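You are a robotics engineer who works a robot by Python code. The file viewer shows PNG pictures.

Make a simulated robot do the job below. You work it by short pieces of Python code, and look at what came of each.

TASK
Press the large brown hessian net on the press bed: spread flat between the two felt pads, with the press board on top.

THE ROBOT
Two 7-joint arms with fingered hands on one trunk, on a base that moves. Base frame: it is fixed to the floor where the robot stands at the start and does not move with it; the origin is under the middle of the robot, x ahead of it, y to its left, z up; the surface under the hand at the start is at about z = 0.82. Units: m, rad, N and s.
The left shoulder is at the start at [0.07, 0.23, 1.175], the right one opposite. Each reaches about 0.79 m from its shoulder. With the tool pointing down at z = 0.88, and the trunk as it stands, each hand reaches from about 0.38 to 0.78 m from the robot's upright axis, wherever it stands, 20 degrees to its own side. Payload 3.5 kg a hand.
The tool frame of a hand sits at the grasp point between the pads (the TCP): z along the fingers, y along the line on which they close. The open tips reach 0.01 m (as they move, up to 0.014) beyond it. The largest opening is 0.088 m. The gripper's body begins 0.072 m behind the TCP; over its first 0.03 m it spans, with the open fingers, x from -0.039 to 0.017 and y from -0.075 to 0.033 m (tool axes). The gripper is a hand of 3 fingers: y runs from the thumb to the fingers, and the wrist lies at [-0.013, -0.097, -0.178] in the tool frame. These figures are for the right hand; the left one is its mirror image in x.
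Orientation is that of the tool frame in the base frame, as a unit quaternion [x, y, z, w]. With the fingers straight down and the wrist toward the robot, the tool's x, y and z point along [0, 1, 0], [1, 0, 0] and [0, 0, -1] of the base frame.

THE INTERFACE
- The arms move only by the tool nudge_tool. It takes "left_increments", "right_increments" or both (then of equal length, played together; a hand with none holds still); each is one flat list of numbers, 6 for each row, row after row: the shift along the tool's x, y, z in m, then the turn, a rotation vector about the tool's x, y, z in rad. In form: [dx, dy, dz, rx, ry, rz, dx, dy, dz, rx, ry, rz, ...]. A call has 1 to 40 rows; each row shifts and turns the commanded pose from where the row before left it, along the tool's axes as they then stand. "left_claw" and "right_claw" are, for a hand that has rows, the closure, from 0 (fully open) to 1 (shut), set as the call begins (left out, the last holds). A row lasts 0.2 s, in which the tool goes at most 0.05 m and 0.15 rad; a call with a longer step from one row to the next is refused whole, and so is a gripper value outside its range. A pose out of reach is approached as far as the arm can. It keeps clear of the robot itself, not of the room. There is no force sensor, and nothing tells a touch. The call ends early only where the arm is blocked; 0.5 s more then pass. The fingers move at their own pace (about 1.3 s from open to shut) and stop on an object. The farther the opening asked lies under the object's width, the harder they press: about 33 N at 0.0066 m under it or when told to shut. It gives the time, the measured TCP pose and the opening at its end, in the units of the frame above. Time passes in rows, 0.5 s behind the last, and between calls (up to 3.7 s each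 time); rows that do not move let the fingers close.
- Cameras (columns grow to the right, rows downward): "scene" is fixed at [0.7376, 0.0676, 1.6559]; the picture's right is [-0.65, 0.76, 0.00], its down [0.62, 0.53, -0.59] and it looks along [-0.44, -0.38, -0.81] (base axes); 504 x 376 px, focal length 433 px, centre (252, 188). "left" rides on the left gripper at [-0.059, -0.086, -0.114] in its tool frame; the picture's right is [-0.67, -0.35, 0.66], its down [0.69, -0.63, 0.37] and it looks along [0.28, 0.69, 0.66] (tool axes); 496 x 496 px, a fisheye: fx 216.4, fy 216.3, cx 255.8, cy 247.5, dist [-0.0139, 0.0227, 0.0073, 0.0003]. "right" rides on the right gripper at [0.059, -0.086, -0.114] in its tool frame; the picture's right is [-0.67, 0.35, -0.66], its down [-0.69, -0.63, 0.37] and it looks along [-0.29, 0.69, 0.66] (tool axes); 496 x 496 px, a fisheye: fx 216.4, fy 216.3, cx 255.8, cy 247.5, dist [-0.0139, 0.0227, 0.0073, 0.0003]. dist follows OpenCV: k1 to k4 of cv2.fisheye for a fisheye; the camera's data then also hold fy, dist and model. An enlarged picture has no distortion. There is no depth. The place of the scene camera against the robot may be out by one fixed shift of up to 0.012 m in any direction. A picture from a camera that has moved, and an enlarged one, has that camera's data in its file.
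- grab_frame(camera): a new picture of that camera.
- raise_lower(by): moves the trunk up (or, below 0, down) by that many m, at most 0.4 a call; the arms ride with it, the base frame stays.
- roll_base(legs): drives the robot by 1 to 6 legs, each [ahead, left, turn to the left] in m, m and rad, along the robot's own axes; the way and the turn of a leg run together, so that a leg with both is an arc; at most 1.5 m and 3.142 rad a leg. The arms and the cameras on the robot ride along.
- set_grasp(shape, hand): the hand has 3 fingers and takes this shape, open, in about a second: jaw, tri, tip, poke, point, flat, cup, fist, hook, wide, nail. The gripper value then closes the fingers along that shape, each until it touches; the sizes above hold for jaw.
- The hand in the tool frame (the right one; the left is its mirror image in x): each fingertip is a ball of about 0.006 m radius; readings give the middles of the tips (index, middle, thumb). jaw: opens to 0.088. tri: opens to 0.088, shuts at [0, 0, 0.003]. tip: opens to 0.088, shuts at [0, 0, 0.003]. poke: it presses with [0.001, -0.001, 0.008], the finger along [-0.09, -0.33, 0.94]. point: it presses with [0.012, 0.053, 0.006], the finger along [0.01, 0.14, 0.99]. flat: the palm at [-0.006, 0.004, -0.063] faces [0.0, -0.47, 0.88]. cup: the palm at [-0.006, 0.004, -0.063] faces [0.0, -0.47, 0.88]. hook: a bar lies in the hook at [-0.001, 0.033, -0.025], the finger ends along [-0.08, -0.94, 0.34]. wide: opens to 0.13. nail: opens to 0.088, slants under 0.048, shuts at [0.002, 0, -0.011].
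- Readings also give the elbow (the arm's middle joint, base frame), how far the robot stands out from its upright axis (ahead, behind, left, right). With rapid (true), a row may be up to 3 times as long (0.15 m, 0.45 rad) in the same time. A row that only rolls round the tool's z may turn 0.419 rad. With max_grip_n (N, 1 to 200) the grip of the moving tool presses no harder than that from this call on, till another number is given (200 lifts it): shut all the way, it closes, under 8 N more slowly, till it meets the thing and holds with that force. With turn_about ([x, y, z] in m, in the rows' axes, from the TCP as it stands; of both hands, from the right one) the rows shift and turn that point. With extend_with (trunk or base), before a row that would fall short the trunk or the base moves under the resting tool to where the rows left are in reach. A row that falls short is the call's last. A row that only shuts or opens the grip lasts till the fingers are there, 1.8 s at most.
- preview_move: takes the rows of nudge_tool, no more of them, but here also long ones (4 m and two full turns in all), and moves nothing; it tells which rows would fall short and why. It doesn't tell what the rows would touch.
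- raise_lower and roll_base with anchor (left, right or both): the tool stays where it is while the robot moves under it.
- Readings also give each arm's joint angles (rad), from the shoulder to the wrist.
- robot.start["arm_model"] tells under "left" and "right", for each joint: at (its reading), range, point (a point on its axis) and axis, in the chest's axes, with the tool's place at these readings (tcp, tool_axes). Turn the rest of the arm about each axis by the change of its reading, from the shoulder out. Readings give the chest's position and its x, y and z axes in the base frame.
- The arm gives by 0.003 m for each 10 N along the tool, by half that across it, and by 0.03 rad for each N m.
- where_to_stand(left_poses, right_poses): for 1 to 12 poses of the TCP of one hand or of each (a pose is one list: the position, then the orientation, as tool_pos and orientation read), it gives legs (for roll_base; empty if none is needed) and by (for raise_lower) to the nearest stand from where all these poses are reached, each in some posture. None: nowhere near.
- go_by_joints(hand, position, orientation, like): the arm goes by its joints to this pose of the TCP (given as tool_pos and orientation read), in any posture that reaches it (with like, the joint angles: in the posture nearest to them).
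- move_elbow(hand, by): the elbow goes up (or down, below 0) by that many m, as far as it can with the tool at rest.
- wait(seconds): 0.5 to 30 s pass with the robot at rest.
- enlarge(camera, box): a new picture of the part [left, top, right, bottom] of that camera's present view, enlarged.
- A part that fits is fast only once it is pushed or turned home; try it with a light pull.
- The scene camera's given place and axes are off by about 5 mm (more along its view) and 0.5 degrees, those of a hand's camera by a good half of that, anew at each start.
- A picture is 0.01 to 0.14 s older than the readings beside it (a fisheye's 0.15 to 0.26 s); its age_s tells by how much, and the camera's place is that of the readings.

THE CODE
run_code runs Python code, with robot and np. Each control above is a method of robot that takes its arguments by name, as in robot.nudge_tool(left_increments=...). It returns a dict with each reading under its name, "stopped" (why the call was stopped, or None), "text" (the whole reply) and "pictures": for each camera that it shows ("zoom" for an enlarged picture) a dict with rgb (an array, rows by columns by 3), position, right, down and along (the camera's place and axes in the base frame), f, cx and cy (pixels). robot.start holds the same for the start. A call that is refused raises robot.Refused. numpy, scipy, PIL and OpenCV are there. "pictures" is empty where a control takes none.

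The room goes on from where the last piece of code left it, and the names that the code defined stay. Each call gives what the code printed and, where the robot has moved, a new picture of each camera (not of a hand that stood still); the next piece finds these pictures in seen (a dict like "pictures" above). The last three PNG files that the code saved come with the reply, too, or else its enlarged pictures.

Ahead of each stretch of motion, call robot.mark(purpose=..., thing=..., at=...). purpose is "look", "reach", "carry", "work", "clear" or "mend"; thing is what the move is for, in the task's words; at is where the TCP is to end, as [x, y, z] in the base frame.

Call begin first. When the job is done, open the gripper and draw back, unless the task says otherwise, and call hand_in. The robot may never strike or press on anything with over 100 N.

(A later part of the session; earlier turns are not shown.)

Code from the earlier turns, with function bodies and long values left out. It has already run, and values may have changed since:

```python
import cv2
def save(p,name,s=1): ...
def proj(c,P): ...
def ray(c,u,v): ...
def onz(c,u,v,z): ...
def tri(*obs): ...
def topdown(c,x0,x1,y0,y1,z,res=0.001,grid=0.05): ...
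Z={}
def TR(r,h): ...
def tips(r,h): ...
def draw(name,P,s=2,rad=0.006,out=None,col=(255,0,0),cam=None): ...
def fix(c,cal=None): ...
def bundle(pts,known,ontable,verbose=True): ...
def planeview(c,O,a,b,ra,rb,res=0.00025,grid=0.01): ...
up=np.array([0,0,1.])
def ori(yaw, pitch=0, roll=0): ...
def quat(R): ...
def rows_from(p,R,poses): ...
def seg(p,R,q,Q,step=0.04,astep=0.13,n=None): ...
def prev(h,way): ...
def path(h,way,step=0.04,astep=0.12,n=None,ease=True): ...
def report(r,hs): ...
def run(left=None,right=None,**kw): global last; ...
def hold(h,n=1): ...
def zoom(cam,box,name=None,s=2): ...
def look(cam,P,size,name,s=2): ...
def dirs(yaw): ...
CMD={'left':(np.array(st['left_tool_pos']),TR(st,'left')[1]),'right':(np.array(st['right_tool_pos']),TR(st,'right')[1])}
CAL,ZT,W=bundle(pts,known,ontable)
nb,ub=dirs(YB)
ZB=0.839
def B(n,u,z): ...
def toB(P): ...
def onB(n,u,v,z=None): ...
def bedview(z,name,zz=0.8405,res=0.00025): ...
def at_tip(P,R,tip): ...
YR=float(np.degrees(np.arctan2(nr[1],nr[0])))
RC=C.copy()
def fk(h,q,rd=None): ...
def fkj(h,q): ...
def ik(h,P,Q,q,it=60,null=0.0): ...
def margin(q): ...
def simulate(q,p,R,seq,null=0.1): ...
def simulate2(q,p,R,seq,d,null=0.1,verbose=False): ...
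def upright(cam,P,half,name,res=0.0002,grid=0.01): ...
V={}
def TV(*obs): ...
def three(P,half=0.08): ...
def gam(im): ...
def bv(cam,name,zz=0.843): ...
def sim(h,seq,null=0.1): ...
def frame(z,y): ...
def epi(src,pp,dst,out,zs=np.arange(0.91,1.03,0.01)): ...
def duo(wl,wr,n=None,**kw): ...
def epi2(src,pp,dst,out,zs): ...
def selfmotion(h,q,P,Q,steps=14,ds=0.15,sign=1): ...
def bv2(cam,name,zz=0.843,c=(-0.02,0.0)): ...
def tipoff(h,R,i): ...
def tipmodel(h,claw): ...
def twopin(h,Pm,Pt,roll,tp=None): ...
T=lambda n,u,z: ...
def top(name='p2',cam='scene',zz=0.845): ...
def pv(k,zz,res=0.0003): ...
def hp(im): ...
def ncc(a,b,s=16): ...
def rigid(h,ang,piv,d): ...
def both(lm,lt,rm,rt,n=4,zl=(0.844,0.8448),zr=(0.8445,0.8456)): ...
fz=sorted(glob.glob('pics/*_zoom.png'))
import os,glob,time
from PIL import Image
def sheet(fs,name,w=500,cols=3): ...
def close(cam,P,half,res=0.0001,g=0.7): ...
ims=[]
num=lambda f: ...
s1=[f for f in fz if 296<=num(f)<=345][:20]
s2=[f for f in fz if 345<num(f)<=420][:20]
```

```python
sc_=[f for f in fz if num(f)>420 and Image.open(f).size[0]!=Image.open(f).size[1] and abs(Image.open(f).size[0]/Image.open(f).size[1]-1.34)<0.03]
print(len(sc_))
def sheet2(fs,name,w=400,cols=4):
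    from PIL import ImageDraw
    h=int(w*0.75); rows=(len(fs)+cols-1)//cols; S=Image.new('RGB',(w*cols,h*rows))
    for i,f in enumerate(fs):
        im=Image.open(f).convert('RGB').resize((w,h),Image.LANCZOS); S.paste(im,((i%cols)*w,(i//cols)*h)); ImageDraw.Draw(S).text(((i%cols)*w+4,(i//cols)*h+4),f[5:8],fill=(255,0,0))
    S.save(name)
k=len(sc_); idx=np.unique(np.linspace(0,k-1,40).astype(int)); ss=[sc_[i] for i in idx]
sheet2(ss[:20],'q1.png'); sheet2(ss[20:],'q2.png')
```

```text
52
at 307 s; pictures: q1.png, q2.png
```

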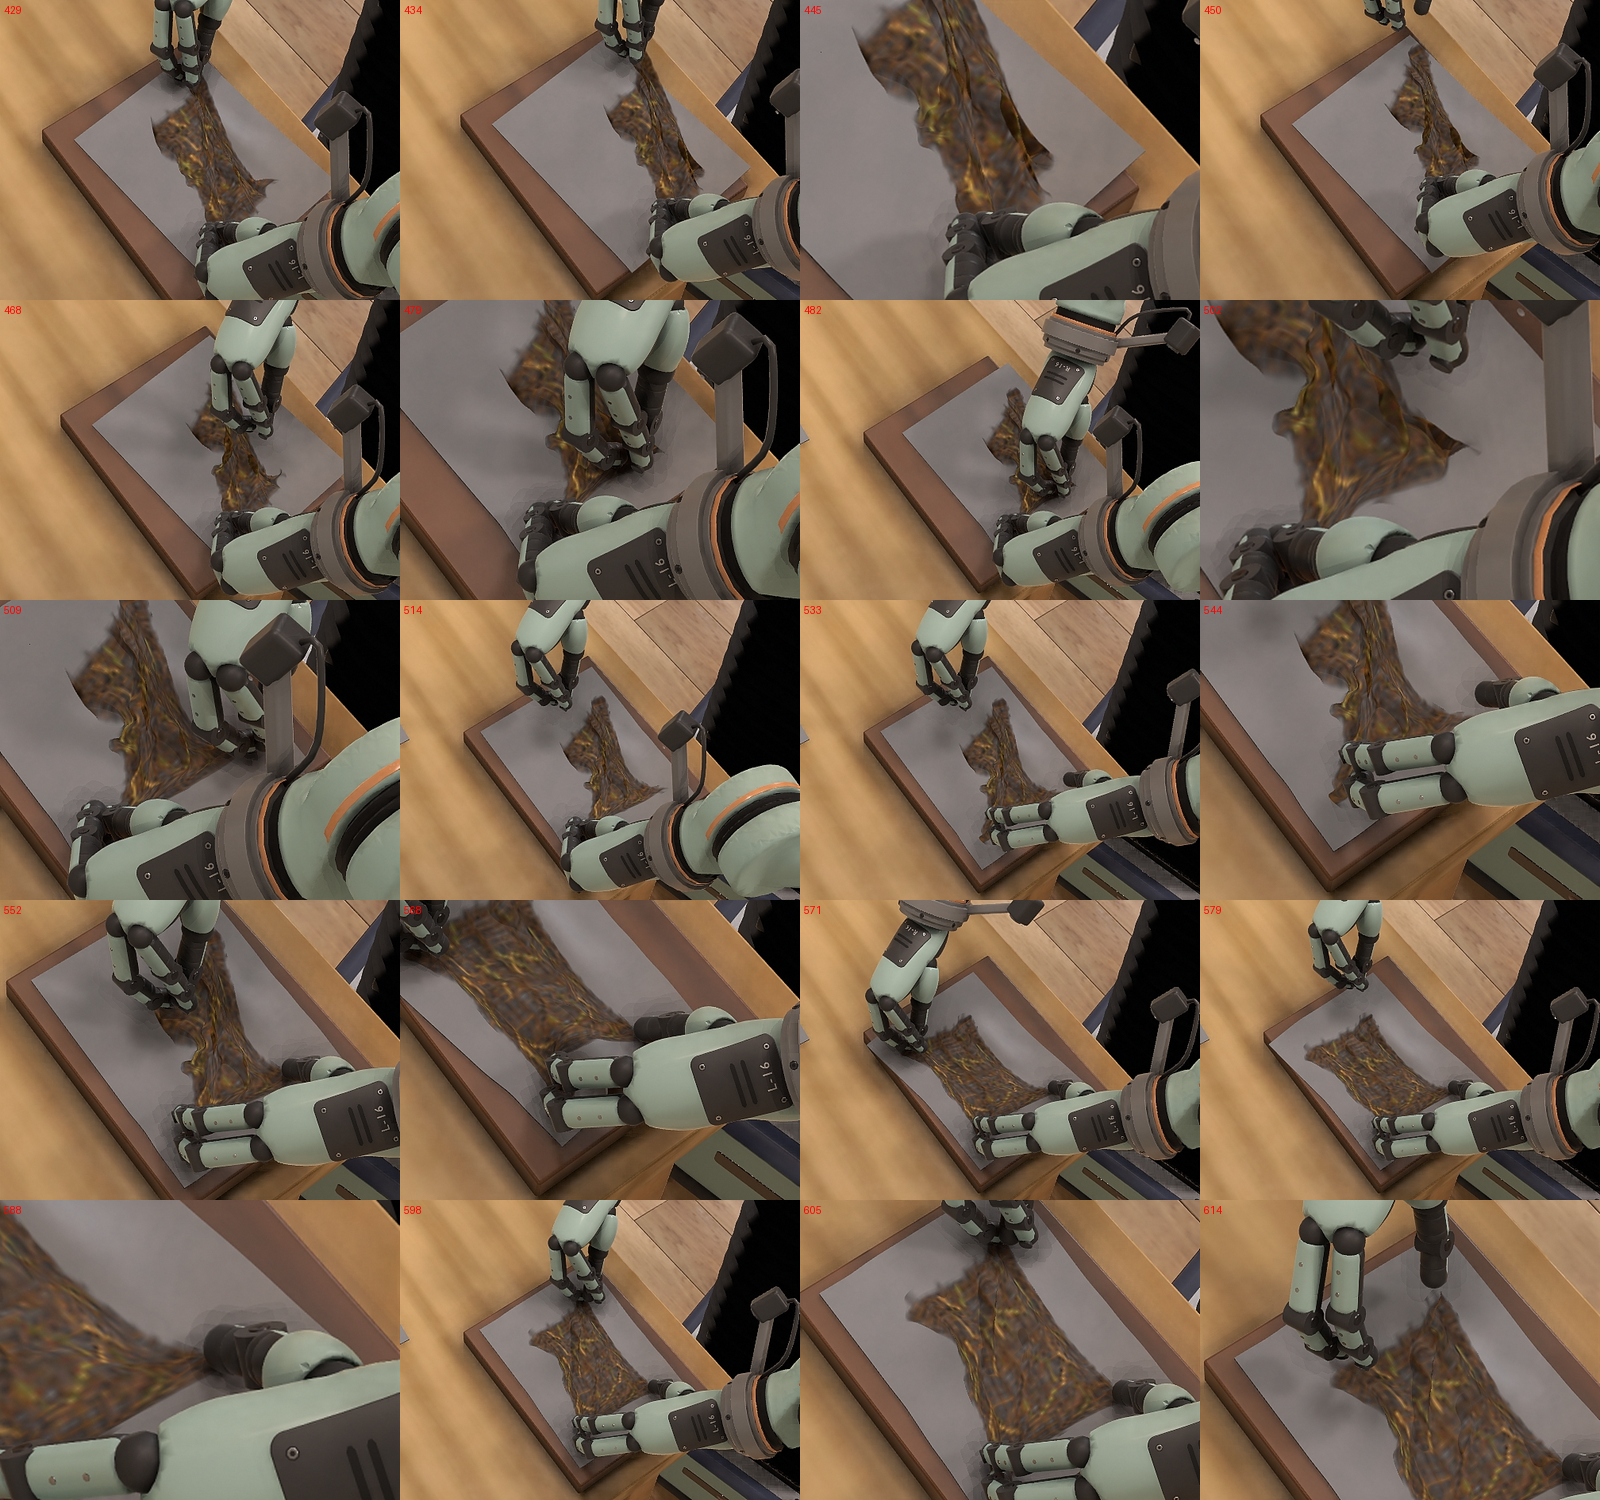

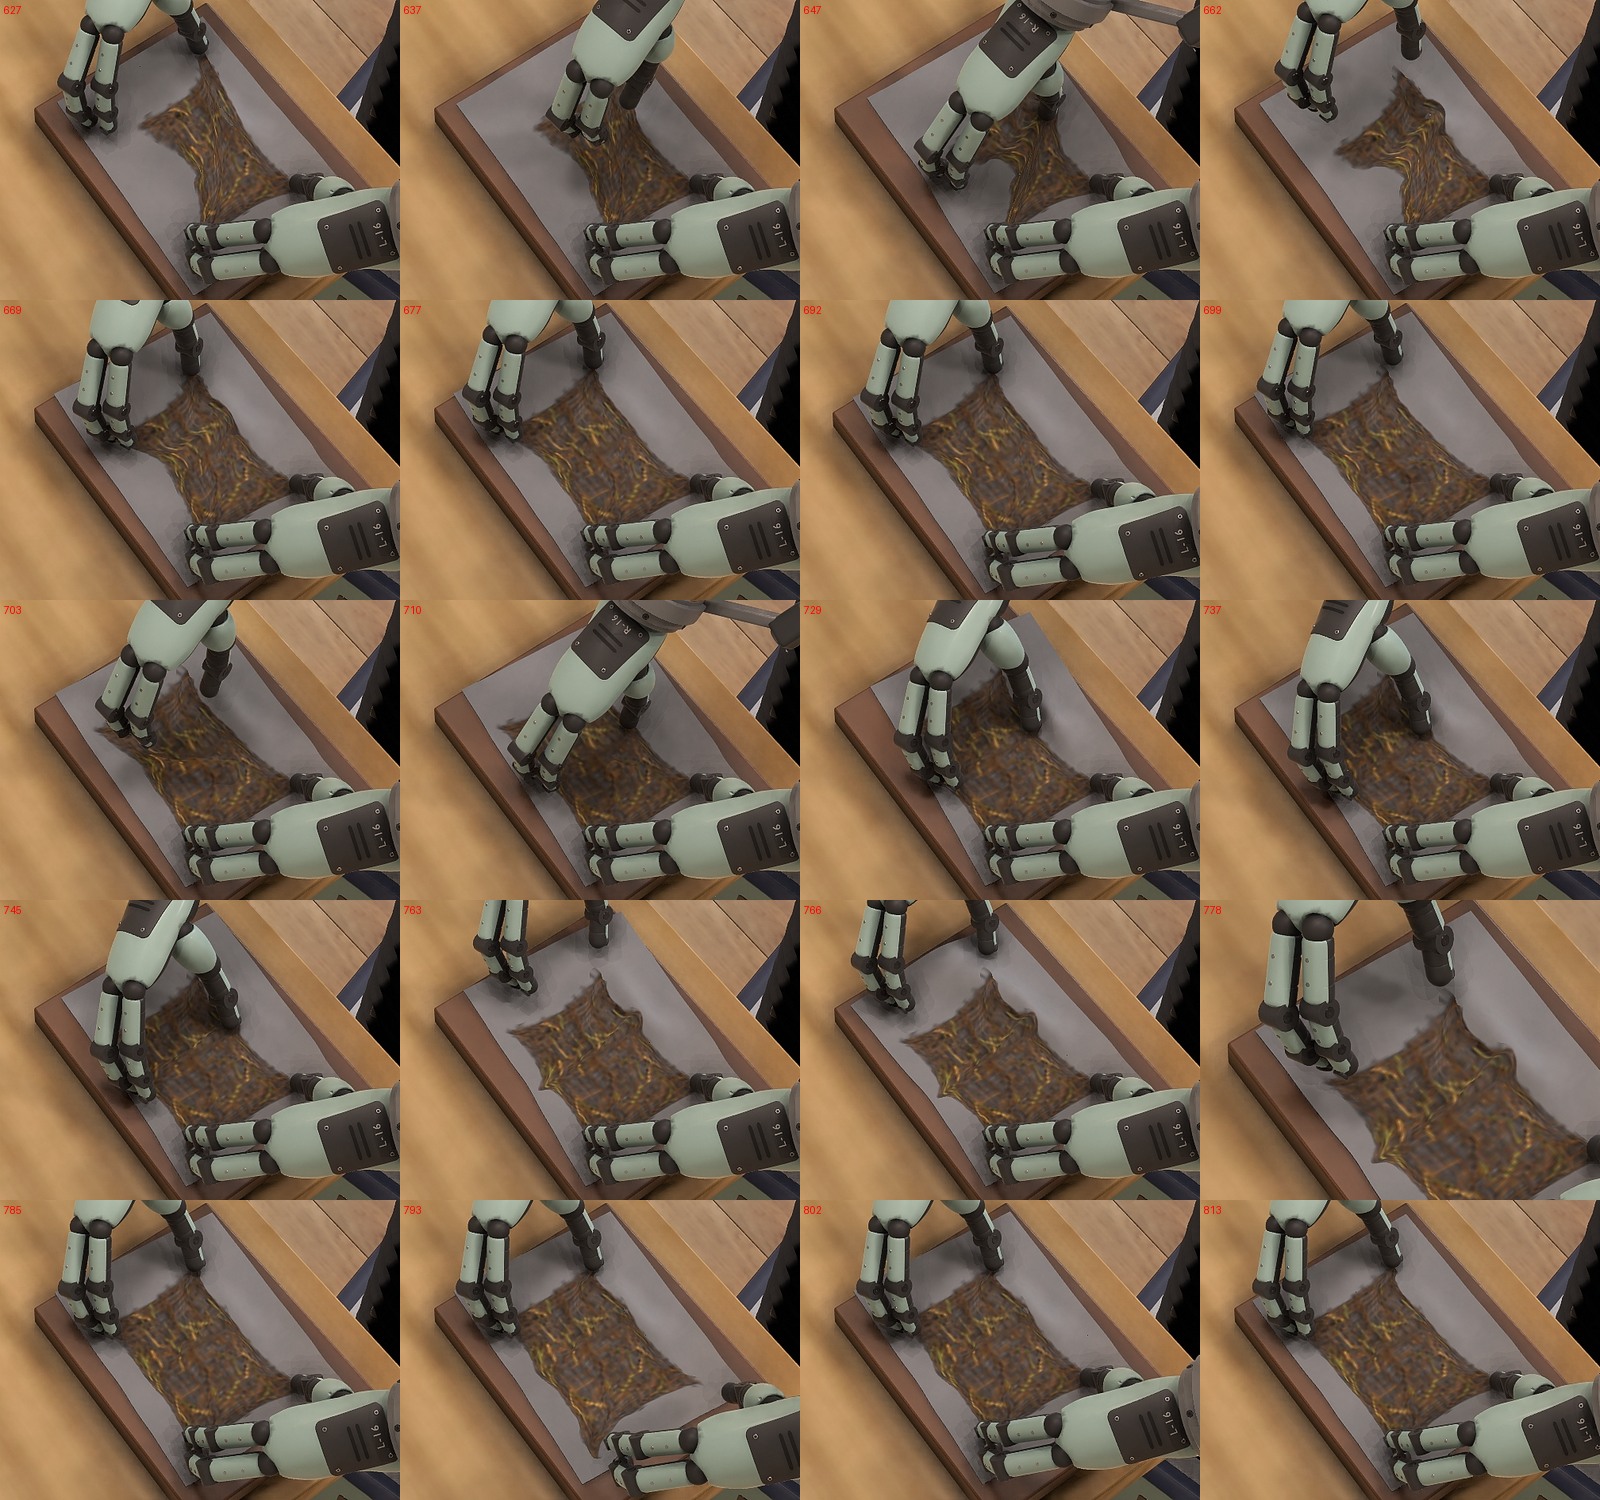

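```python
def outline(zz=0.845,name=None):
    z=look('scene',B(0,0,ZB),0.2,None)
    im=planeview(fix(z),B(0,0,zz),-ub,-nb,(-0.095,0.095),(-0.08,0.08),res=0.0002,grid=0)
    f=im.astype(float); m=(cv2.GaussianBlur(f[...,0]-f[...,2],(0,0),3)>14)
    out=[]
    for u in (0.03,0.015,0,-0.015,-0.03):
        c=int((-u+0.095)/0.0002); col=m[int(0.022/0.0002):int(0.138/0.0002),c]; i=np.where(col)[0]
        out.append((round(0.058-i[0]*0.0002,4),round(0.058-i[-1]*0.0002,4)))
    print('n extents at u=30,15,0,-15,-30:',out)
    out=[]
    for n in (0.02,0.005,-0.01):
        r=int((-n+0.08)/0.0002); row=m[r,int(0.027/0.0002):int(0.165/0.0002)]; i=np.where(row)[0]
        out.append((round(0.068-i[0]*0.0002,4),round(0.068-i[-1]*0.0002,4)))
    print('u extents at n=20,5,-10:',out)
    return im
i0=outline()
robot.mark(purpose='work',thing='large brown hessian net',at=list(map(float,CMD['right'][0])))
last=robot.wait(seconds=8)
i1=outline()
save(gam(np.hstack([i0,i1])),'q1.png')
print('L',[toB(t) for t in tips(last,'left')],'R',[toB(t) for t in tips(last,'right')])
```

```text
n extents at u=30,15,0,-15,-30: [(np.float64(0.0456), np.float64(-0.0286)), (np.float64(0.0452), np.float64(-0.0274)), (np.float64(0.0456), np.float64(-0.028)), (np.float64(0.0462), np.float64(-0.0268)), (np.float64(0.0442), np.float64(-0.0258))]
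u extents at n=20,5,-10: [(np.float64(0.0534), np.float64(-0.0494)), (np.float64(0.0526), np.float64(-0.048)), (np.float64(0.0538), np.float64(-0.0494))]
n extents at u=30,15,0,-15,-30: [(np.float64(0.0456), np.float64(-0.0288)), (np.float64(0.045), np.float64(-0.0278)), (np.float64(0.0456), np.float64(-0.0284)), (np.float64(0.0462), np.float64(-0.0268)), (np.float64(0.0442), np.float64(-0.0254))]
u extents at n=20,5,-10: [(np.float64(0.053), np.float64(-0.0496)), (np.float64(0.0524), np.float64(-0.0482)), (np.float64(0.0534), np.float64(-0.0498))]
L [array([0.0469, 0.0515, 0.8542]), array([0.0476, 0.0623, 0.8478]), array([-0.0341,  0.0584,  0.8485])] R [array([ 0.047 , -0.0412,  0.8537]), array([ 0.0488, -0.0526,  0.8473]), array([-0.0347, -0.0546,  0.8489])]
at 315 s; pictures: scene, q1.png
```

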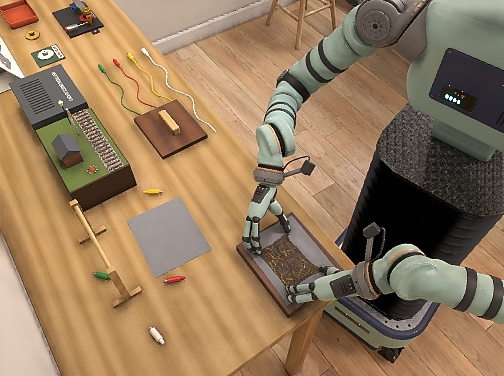

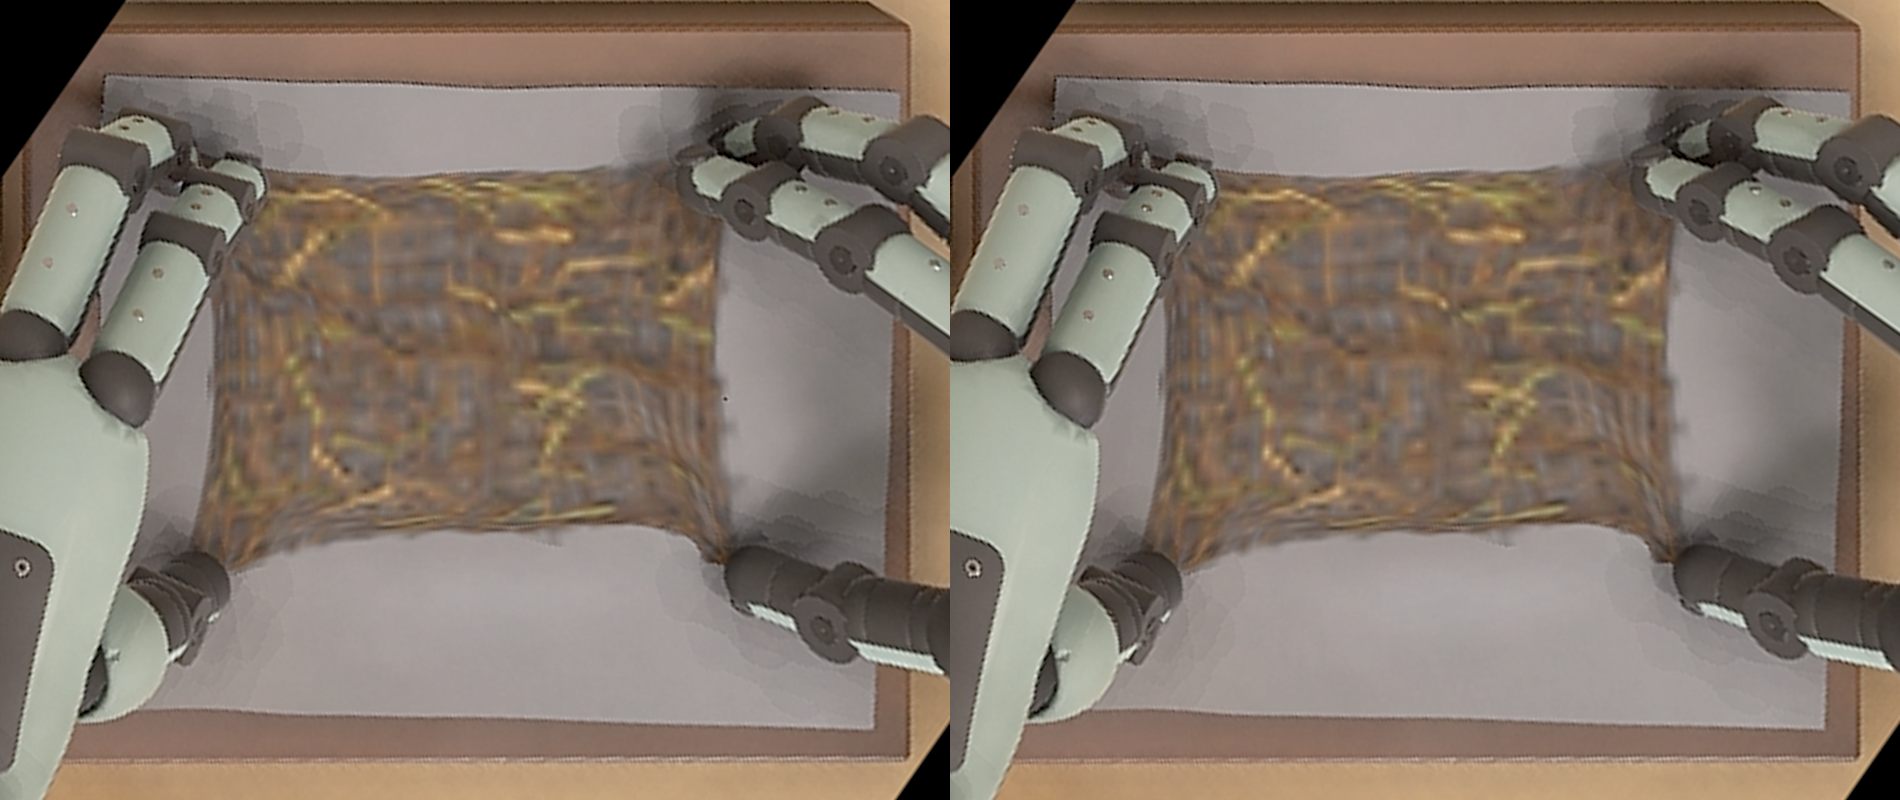

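```python
for f in ['pics/141_zoom.png','pics/143_zoom.png']:
    print(f,Image.open(f).size,Image.open(f).info)
print(RC,YR,W)
sheet([f for f in fz if 60<=num(f)<=160][:25],'q1.png',w=300,cols=5)
```

```text
pics/141_zoom.png (496, 496) {}
pics/143_zoom.png (496, 496) {}
[ 0.6156 -0.4163  0.9405] -15.01985324819511 {'A_nearL': array([ 0.4927, -0.0896,  0.8234]), 'A_farL': array([ 0.6183, -0.1157,  0.8233]), 'A_farR': array([ 0.5862, -0.2709,  0.8233]), 'A_nearR': array([ 0.4607, -0.2446,  0.8233]), 'B_nearL': array([ 0.4522, -0.2815,  0.8233]), 'B_farL': array([ 0.574 , -0.3234,  0.8233]), 'B_farR': array([ 0.5225, -0.4728,  0.8235]), 'B_nearR': array([ 0.4019, -0.4313,  0.8233]), 'bed_farR': array([ 0.4198, -0.24  ,  0.8409]), 'bed_farL': array([ 0.4642, -0.0691,  0.8411]), 'bed_nearL': array([ 0.3237, -0.0312,  0.8416]), 'brd_farL': array([ 0.3505, -0.5414,  0.8338]), 'brd_nearL': array([ 0.227 , -0.5096,  0.8334]), 'brd_nearR': array([ 0.188 , -0.6608,  0.8339]), 'brd_farR': array([ 0.3117, -0.6924,  0.8352]), 'wire': array([ 0.203 , -0.5024,  0.8271]), 'hdl_L': array([ 0.2779, -0.5641,  0.858 ]), 'hdl_R': array([ 0.2591, -0.6383,  0.8565]), 'postR': array([ 0.5935, -0.4986,  0.952 ]), 'postL': array([ 0.6377, -0.3341,  0.9514]), 'footR_near': array([ 0.5659, -0.4908,  0.8335]), 'footL_near': array([ 0.6089, -0.3253,  0.8343]), 'table_corner': array([ 0.2957, -0.0022,  0.8224])}
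at 315 s; pictures: q1.png
```

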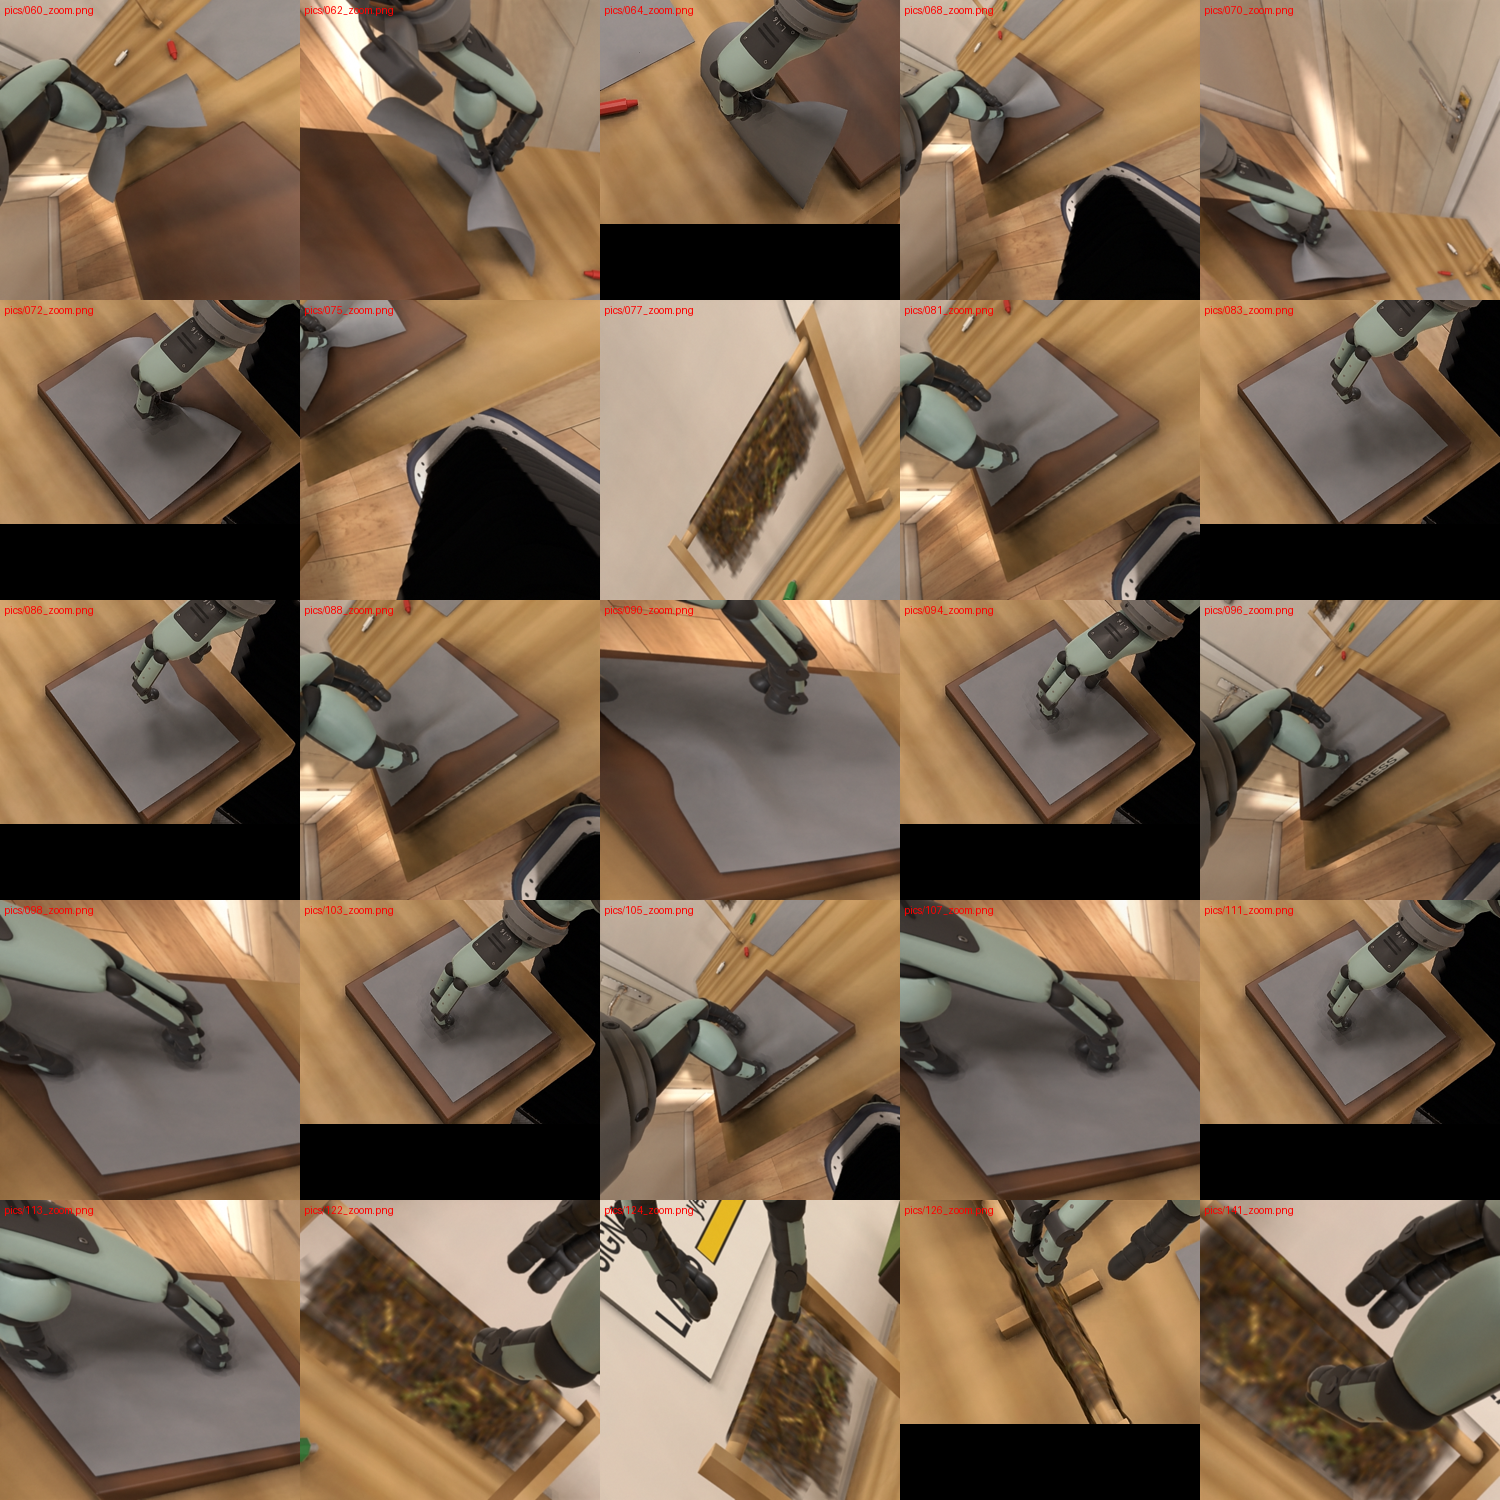

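```python
print(list(Z.keys()), list(V.keys()))
ur_=np.array([-np.sin(np.radians(YR)),np.cos(np.radians(YR)),0]); nr_=np.array([np.cos(np.radians(YR)),np.sin(np.radians(YR)),0])
ims=[]
for k in ('n1','rackL'):
    im=planeview(fix(Z[k]),RC-0.007*nr_,-ur_,-up,(-0.095,0.095),(-0.015,0.06),res=0.0002,grid=0.02)
    ims.append((255*(im/255.)**0.55).astype(np.uint8))
cur_=gam(i1)[::-1][400:700]
save(np.vstack(ims+[cur_]),'q1.png')
```

```text
['padA', 'padB', 'bed', 'R1', 'L1', 'R2', 'board', 'rackS', 'rackL', 'fL', 'fR', 'fRR', 'ZR', 'o1', 'o2', 'o3', 'a', 'b', 'c', 'a1', 'b1', 'c1', 'a2', 'a3', 'lab', 'n1'] ['a', 'b', 'c', 'b2', 'a2', 'c2', 'a_old', 'c_old']
at 315 s; pictures: q1.png
```

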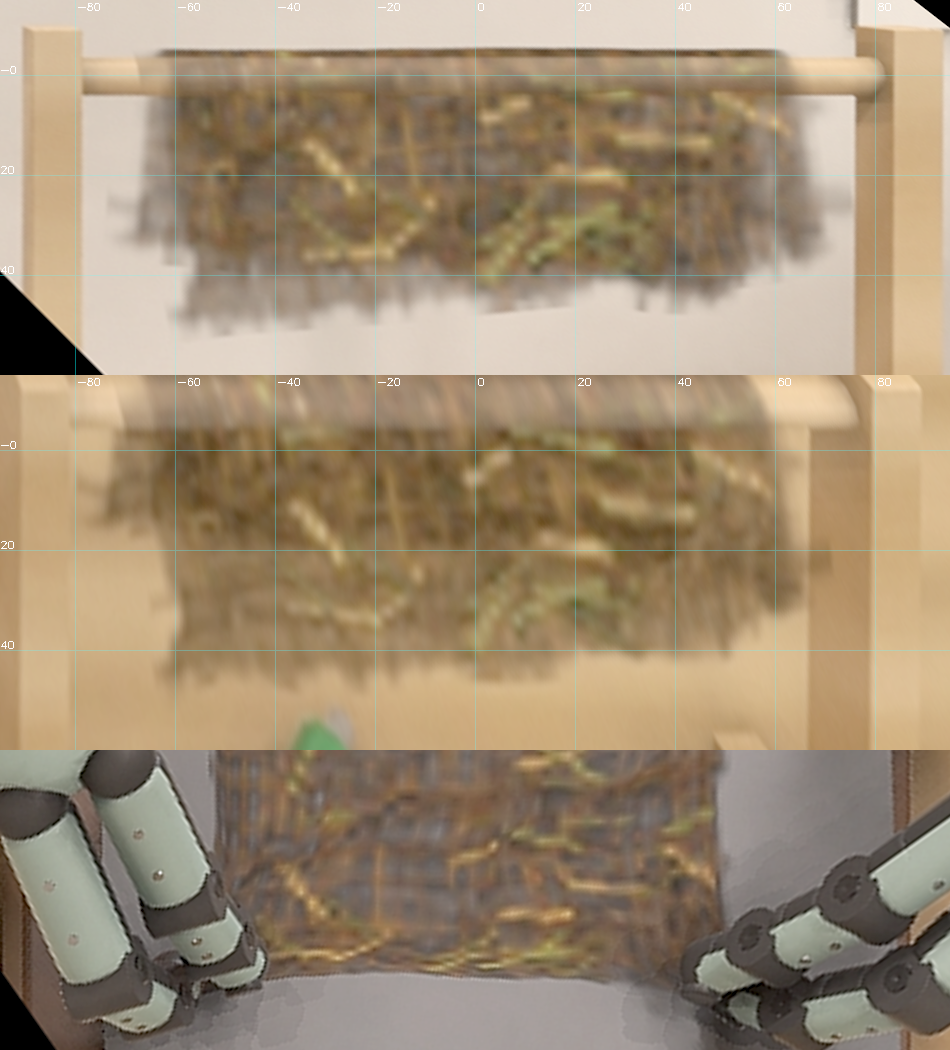

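```python
robot.mark(purpose='work',thing='large brown hessian net',at=list(map(float,CMD['right'][0])))
both((0.050,0.066),(-0.040,0.065),(0.048,-0.060),(-0.041,-0.064),n=5,zl=(0.8435,0.8443),zr=(0.844,0.8451))
i2=outline(); save(gam(np.hstack([i1,i2])),'q1.png')
```

```text
dist [0.117 0.119 0.121 0.122 0.123]
every row is in reach
0.12246994741062116 0.13320709862213895
t 316.5 stopped None chest [-0.0961, -0.0001, 1.1491]
left pos [ 0.3908 -0.076   0.8516] err [-0.0015 -0.0003  0.0033] rot err [-0.0092 -0.0037 -0.0019] w 0.0784
  tips tool [[-0.0047, 0.0449, 0.0033], [0.0075, 0.0436, 0.0031], [-0.003, -0.046, 0.0027]] 
  tips [[0.4315, -0.0955, 0.855], [0.4339, -0.0858, 0.8478], [0.346, -0.0654, 0.8479]] 
  q [1.005, 0.536, -1.059, 1.67, -2.665, 0.831, -2.14] elbow [0.1991, 0.3262, 0.9881]
right pos [ 0.3605 -0.1913  0.8529] err [0.0011 0.0026 0.004 ] rot err [ 0.0038 -0.0061  0.0054] w 0.0762
  tips tool [[0.0048, 0.0449, 0.0032], [-0.0074, 0.0452, 0.003], [0.0014, -0.046, 0.0021]] 
  tips [[0.4057, -0.1915, 0.8558], [0.405, -0.2018, 0.8493], [0.3154, -0.1829, 0.8489]] 
  q [0.197, 0.632, -0.173, 2.129, 0.967, -1.26, 1.213] elbow [-0.0046, -0.4103, 0.8992]
L [array([0.0474, 0.064 , 0.8478]), array([-0.0428,  0.0613,  0.8479])] R [array([ 0.0491, -0.0555,  0.8493]), array([-0.0424, -0.0601,  0.8489])]
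n extents at u=30,15,0,-15,-30: [(np.float64(0.0482), np.float64(-0.058)), (np.float64(0.0478), np.float64(-0.0244)), (np.float64(0.048), np.float64(-0.0248)), (np.float64(0.0484), np.float64(-0.0212)), (np.float64(0.0482), np.float64(-0.0192))]
u extents at n=20,5,-10: [(np.float64(0.055), np.float64(-0.0438)), (np.float64(0.0578), np.float64(-0.0432)), (np.float64(0.0586), np.float64(-0.0424))]
at 316 s; pictures: scene, right, left, q1.png
```

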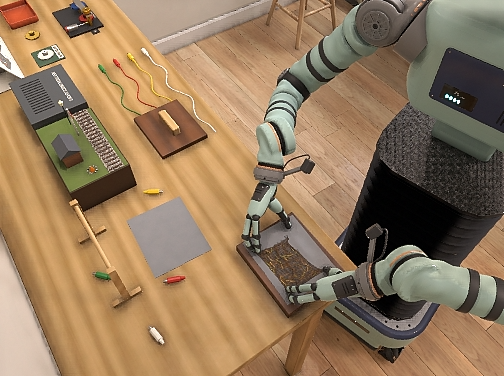

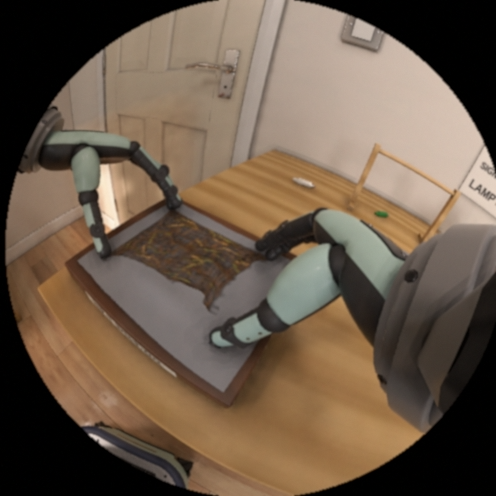

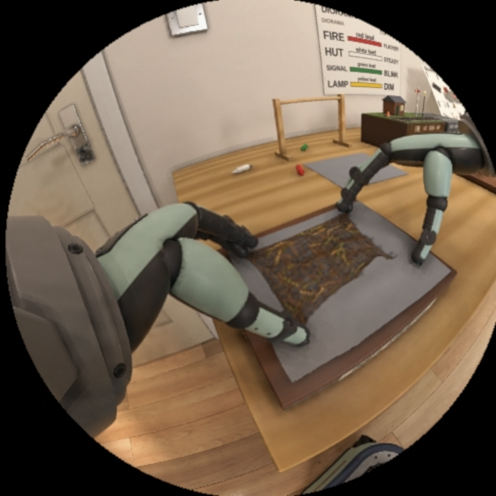

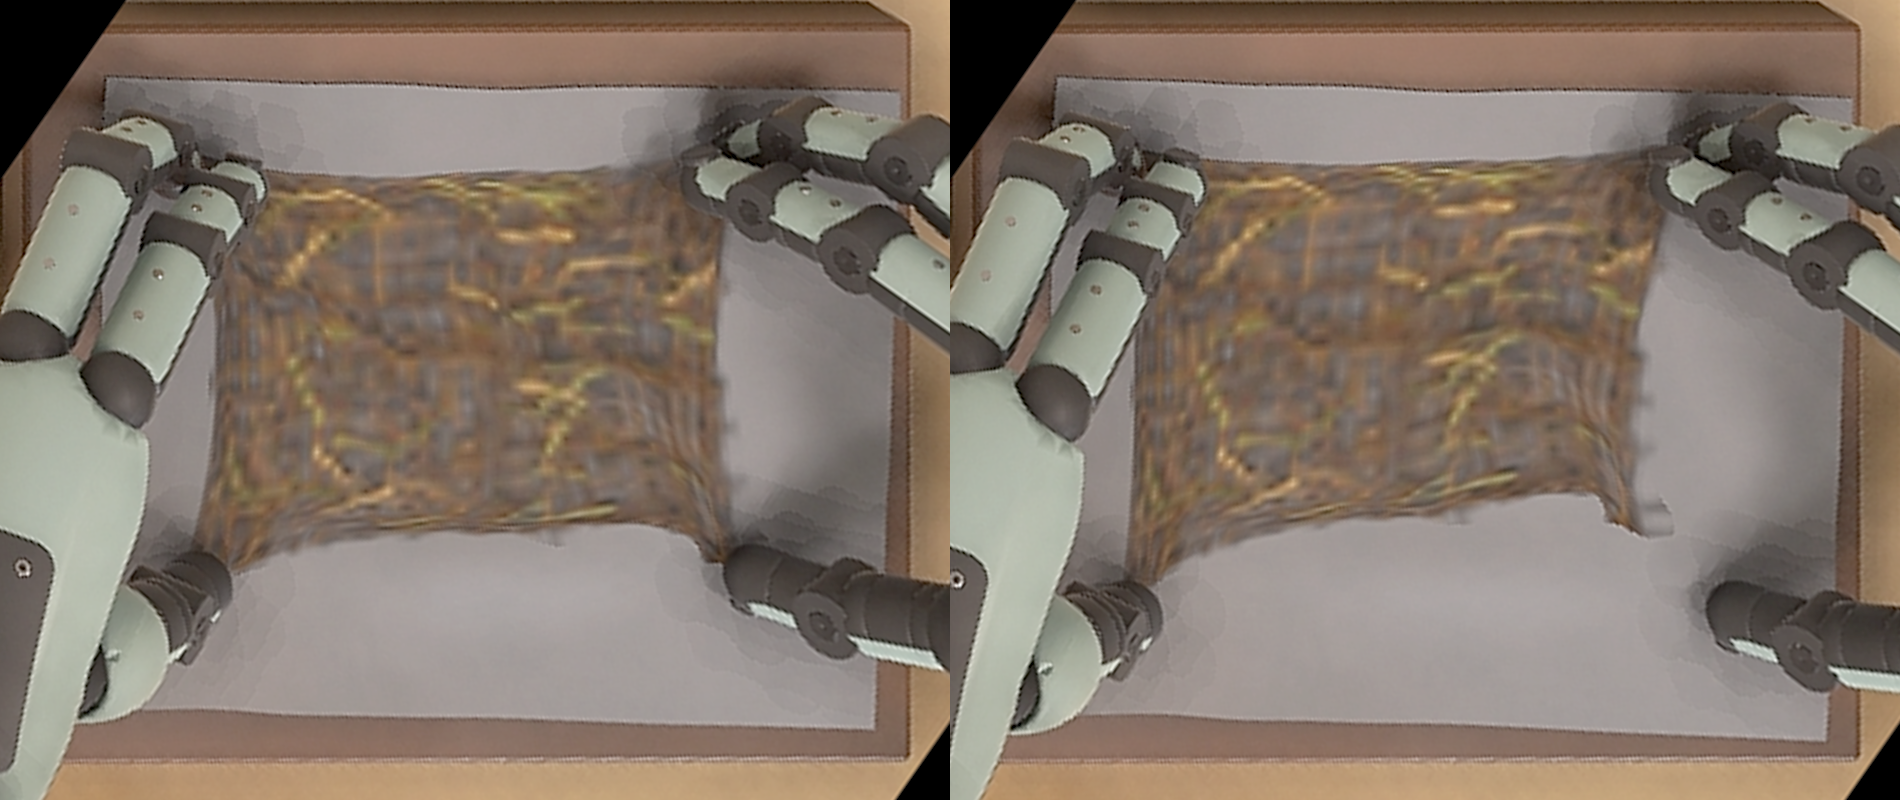

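```python
from scipy.optimize import minimize
from scipy import sparse
def mk(nx=10,ny=8,L=0.0142):
    I,Jx=np.meshgrid(np.arange(nx),np.arange(ny),indexing='ij'); X0=np.stack([(I-(nx-1)/2)*L,(Jx-(ny-1)/2)*L],-1).reshape(-1,2)
    id_=lambda i,j:i*ny+j; Ed=[];Tr=[]
    for i in range(nx):
        for j in range(ny):
            if i+1<nx: Ed.append((id_(i,j),id_(i+1,j)))
            if j+1<ny: Ed.append((id_(i,j),id_(i,j+1)))
            if i+1<nx and j+1<ny:
                Ed.append((id_(i,j),id_(i+1,j+1))); Tr+= [(id_(i,j),id_(i+1,j),id_(i+1,j+1)),(id_(i,j),id_(i+1,j+1),id_(i,j+1))]
    Ed=np.array(Ed); n=nx*ny; Dx=np.zeros((n,n));Dy=np.zeros((n,n))
    for v in range(n):
        nbv=np.r_[Ed[Ed[:,0]==v,1],Ed[Ed[:,1]==v,0]]; dx=X0[nbv]-X0[v]; G=dx@np.linalg.inv(dx.T@dx)
        Dx[v,nbv]=G[:,0];Dx[v,v]=-G[:,0].sum();Dy[v,nbv]=G[:,1];Dy[v,v]=-G[:,1].sum()
    return dict(nx=nx,ny=ny,L=L,X0=X0,Ed=Ed,Tr=np.array(Tr),Dx=Dx,Dy=Dy,l0=np.linalg.norm(X0[Ed[:,0]]-X0[Ed[:,1]],axis=1))
def force(M,X,model,k):
    if model=='vert':
        a=M['Dx']@X;b=M['Dy']@X; aa=(a*a).sum(1);bb=(b*b).sum(1);ab=(a*b).sum(1)
        c1=aa+bb-2;c2=aa*bb-ab*ab-1
        ga=2*c1[:,None]*a+2*c2[:,None]*(bb[:,None]*a-ab[:,None]*b); gb=2*c1[:,None]*b+2*c2[:,None]*(aa[:,None]*b-ab[:,None]*a)
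        return -k*M['L']**2/8*(M['Dx'].T@ga+M['Dy'].T@gb)
    Ed=M['Ed'];d=X[Ed[:,1]]-X[Ed[:,0]];l=np.linalg.norm(d,axis=1)
    e=(l-M['l0']) if model=='edge' else (l*l-M['l0']**2)*l/(2*M['l0']**2)
    f=k*(e/np.maximum(l,1e-6))[:,None]*d; F=np.zeros_like(X); np.add.at(F,Ed[:,0],f); np.add.at(F,Ed[:,1],-f); return F
def simc(M,X,model,pins,T,k=1e5,mu=0.8,dt=4e-4,damp=40):
    X=X.copy();Vv=np.zeros_like(X);N=int(T/dt);P0={i:X[i].copy() for i in pins}
    for s in range(N):
        Vv+=dt*(force(M,X,model,k)+[0,0,-9.8]-damp*Vv)
        c=X[:,2]+dt*Vv[:,2]<0; dv=np.where(c,-X[:,2]/dt-Vv[:,2],0); Vv[:,2]+=dv
        vt=np.linalg.norm(Vv[:,:2],axis=1); Vv[:,:2]*=np.maximum(0,1-mu*dv/np.maximum(vt,1e-9))[:,None]
        X+=dt*Vv; w=min(1,s/(0.7*N))
        for i,p in pins.items(): X[i]=P0[i]+(np.array(p)-P0[i])*w; Vv[i]=0
    return X
def smooth_(M,X,it=3):
    G=X.reshape(M['nx'],M['ny'],3)
    for _ in range(it):
        for ax in (0,1):
            G=np.moveaxis(G,ax,0); n=len(G); H_=np.zeros((2*n-1,)+G.shape[1:]); H_[1::2]=(G[1:]+G[:-1])/2; H_[0]=G[0];H_[-1]=G[-1];H_[2:-1:2]=(G[:-2]+6*G[1:-1]+G[2:])/8; G=np.moveaxis(H_,0,ax)
    return G
def drawc(M,X,txt=''):
    im=np.full((330,400,3),255,np.uint8); px=lambda P:np.round(P[...,:2]*2400+[200,165]).astype(np.int32)
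    for a,b in M['Ed']: cv2.line(im,tuple(map(int,px(X[a]))),tuple(map(int,px(X[b]))),(200,200,255),1)
    G=smooth_(M,X)
    for r_ in list(G[::4])+list(G.transpose(1,0,2)[::4]): cv2.polylines(im,[px(r_)],False,(120,60,0),1,cv2.LINE_AA)
    cv2.putText(im,txt+' zmax %.0f'%(X[:,2].max()*1000),(3,12),0,0.4,(0,0,0),1); return im
M_=mk(); nx,ny=10,8; cs=[0,ny-1,(nx-1)*ny,nx*ny-1]; rows_=[]; t0_=time.time(); KEEP={}
for model in ('edge','stvk','vert'):
    rg=np.random.default_rng(1); X=np.c_[M_['X0']*0.4,np.zeros(80)+0.015]+rg.normal(0,0.005,(80,3))
    X1=simc(M_,X,model,{},0.5); sg=np.sign(M_['X0'][cs])
    X2=simc(M_,X1,model,{c:(*(s*[0.0575,0.0425]),0) for c,s in zip(cs,sg)},1.0)
    X3=simc(M_,X2,model,{},0.4); KEEP[model]=X2
    rows_.append(np.hstack([drawc(M_,X1,model),drawc(M_,X2,'pinned'),drawc(M_,X3,'released')]))
save(np.vstack(rows_),'q1.png'); print(time.time()-t0_)
```

```text
2.694868326187134
at 316 s; pictures: q1.png
```

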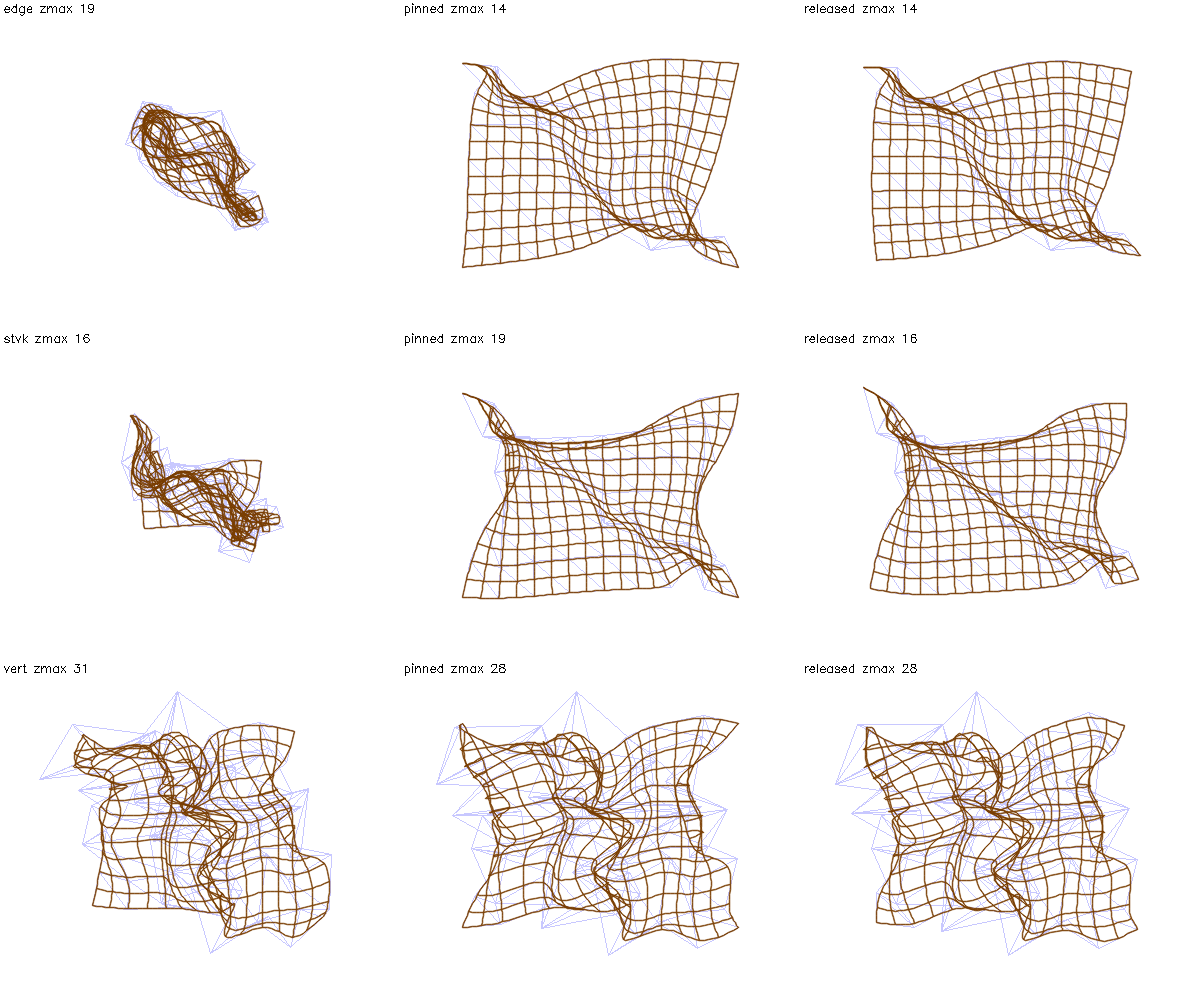

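```python
ims=[close(cam,B(-0.02,-0.04,0.844),0.025,res=0.0001) for cam in ('right','left','scene')]
save(np.hstack(ims),'q1.png')
upright('right',B(-0.024,-0.043,0.844),0.022,'a',res=0.00005)
upright('left',B(-0.024,-0.043,0.844),0.03,'b',res=0.00007)
```

```text
at 316 s; pictures: q1.png, a.png, b.png
```

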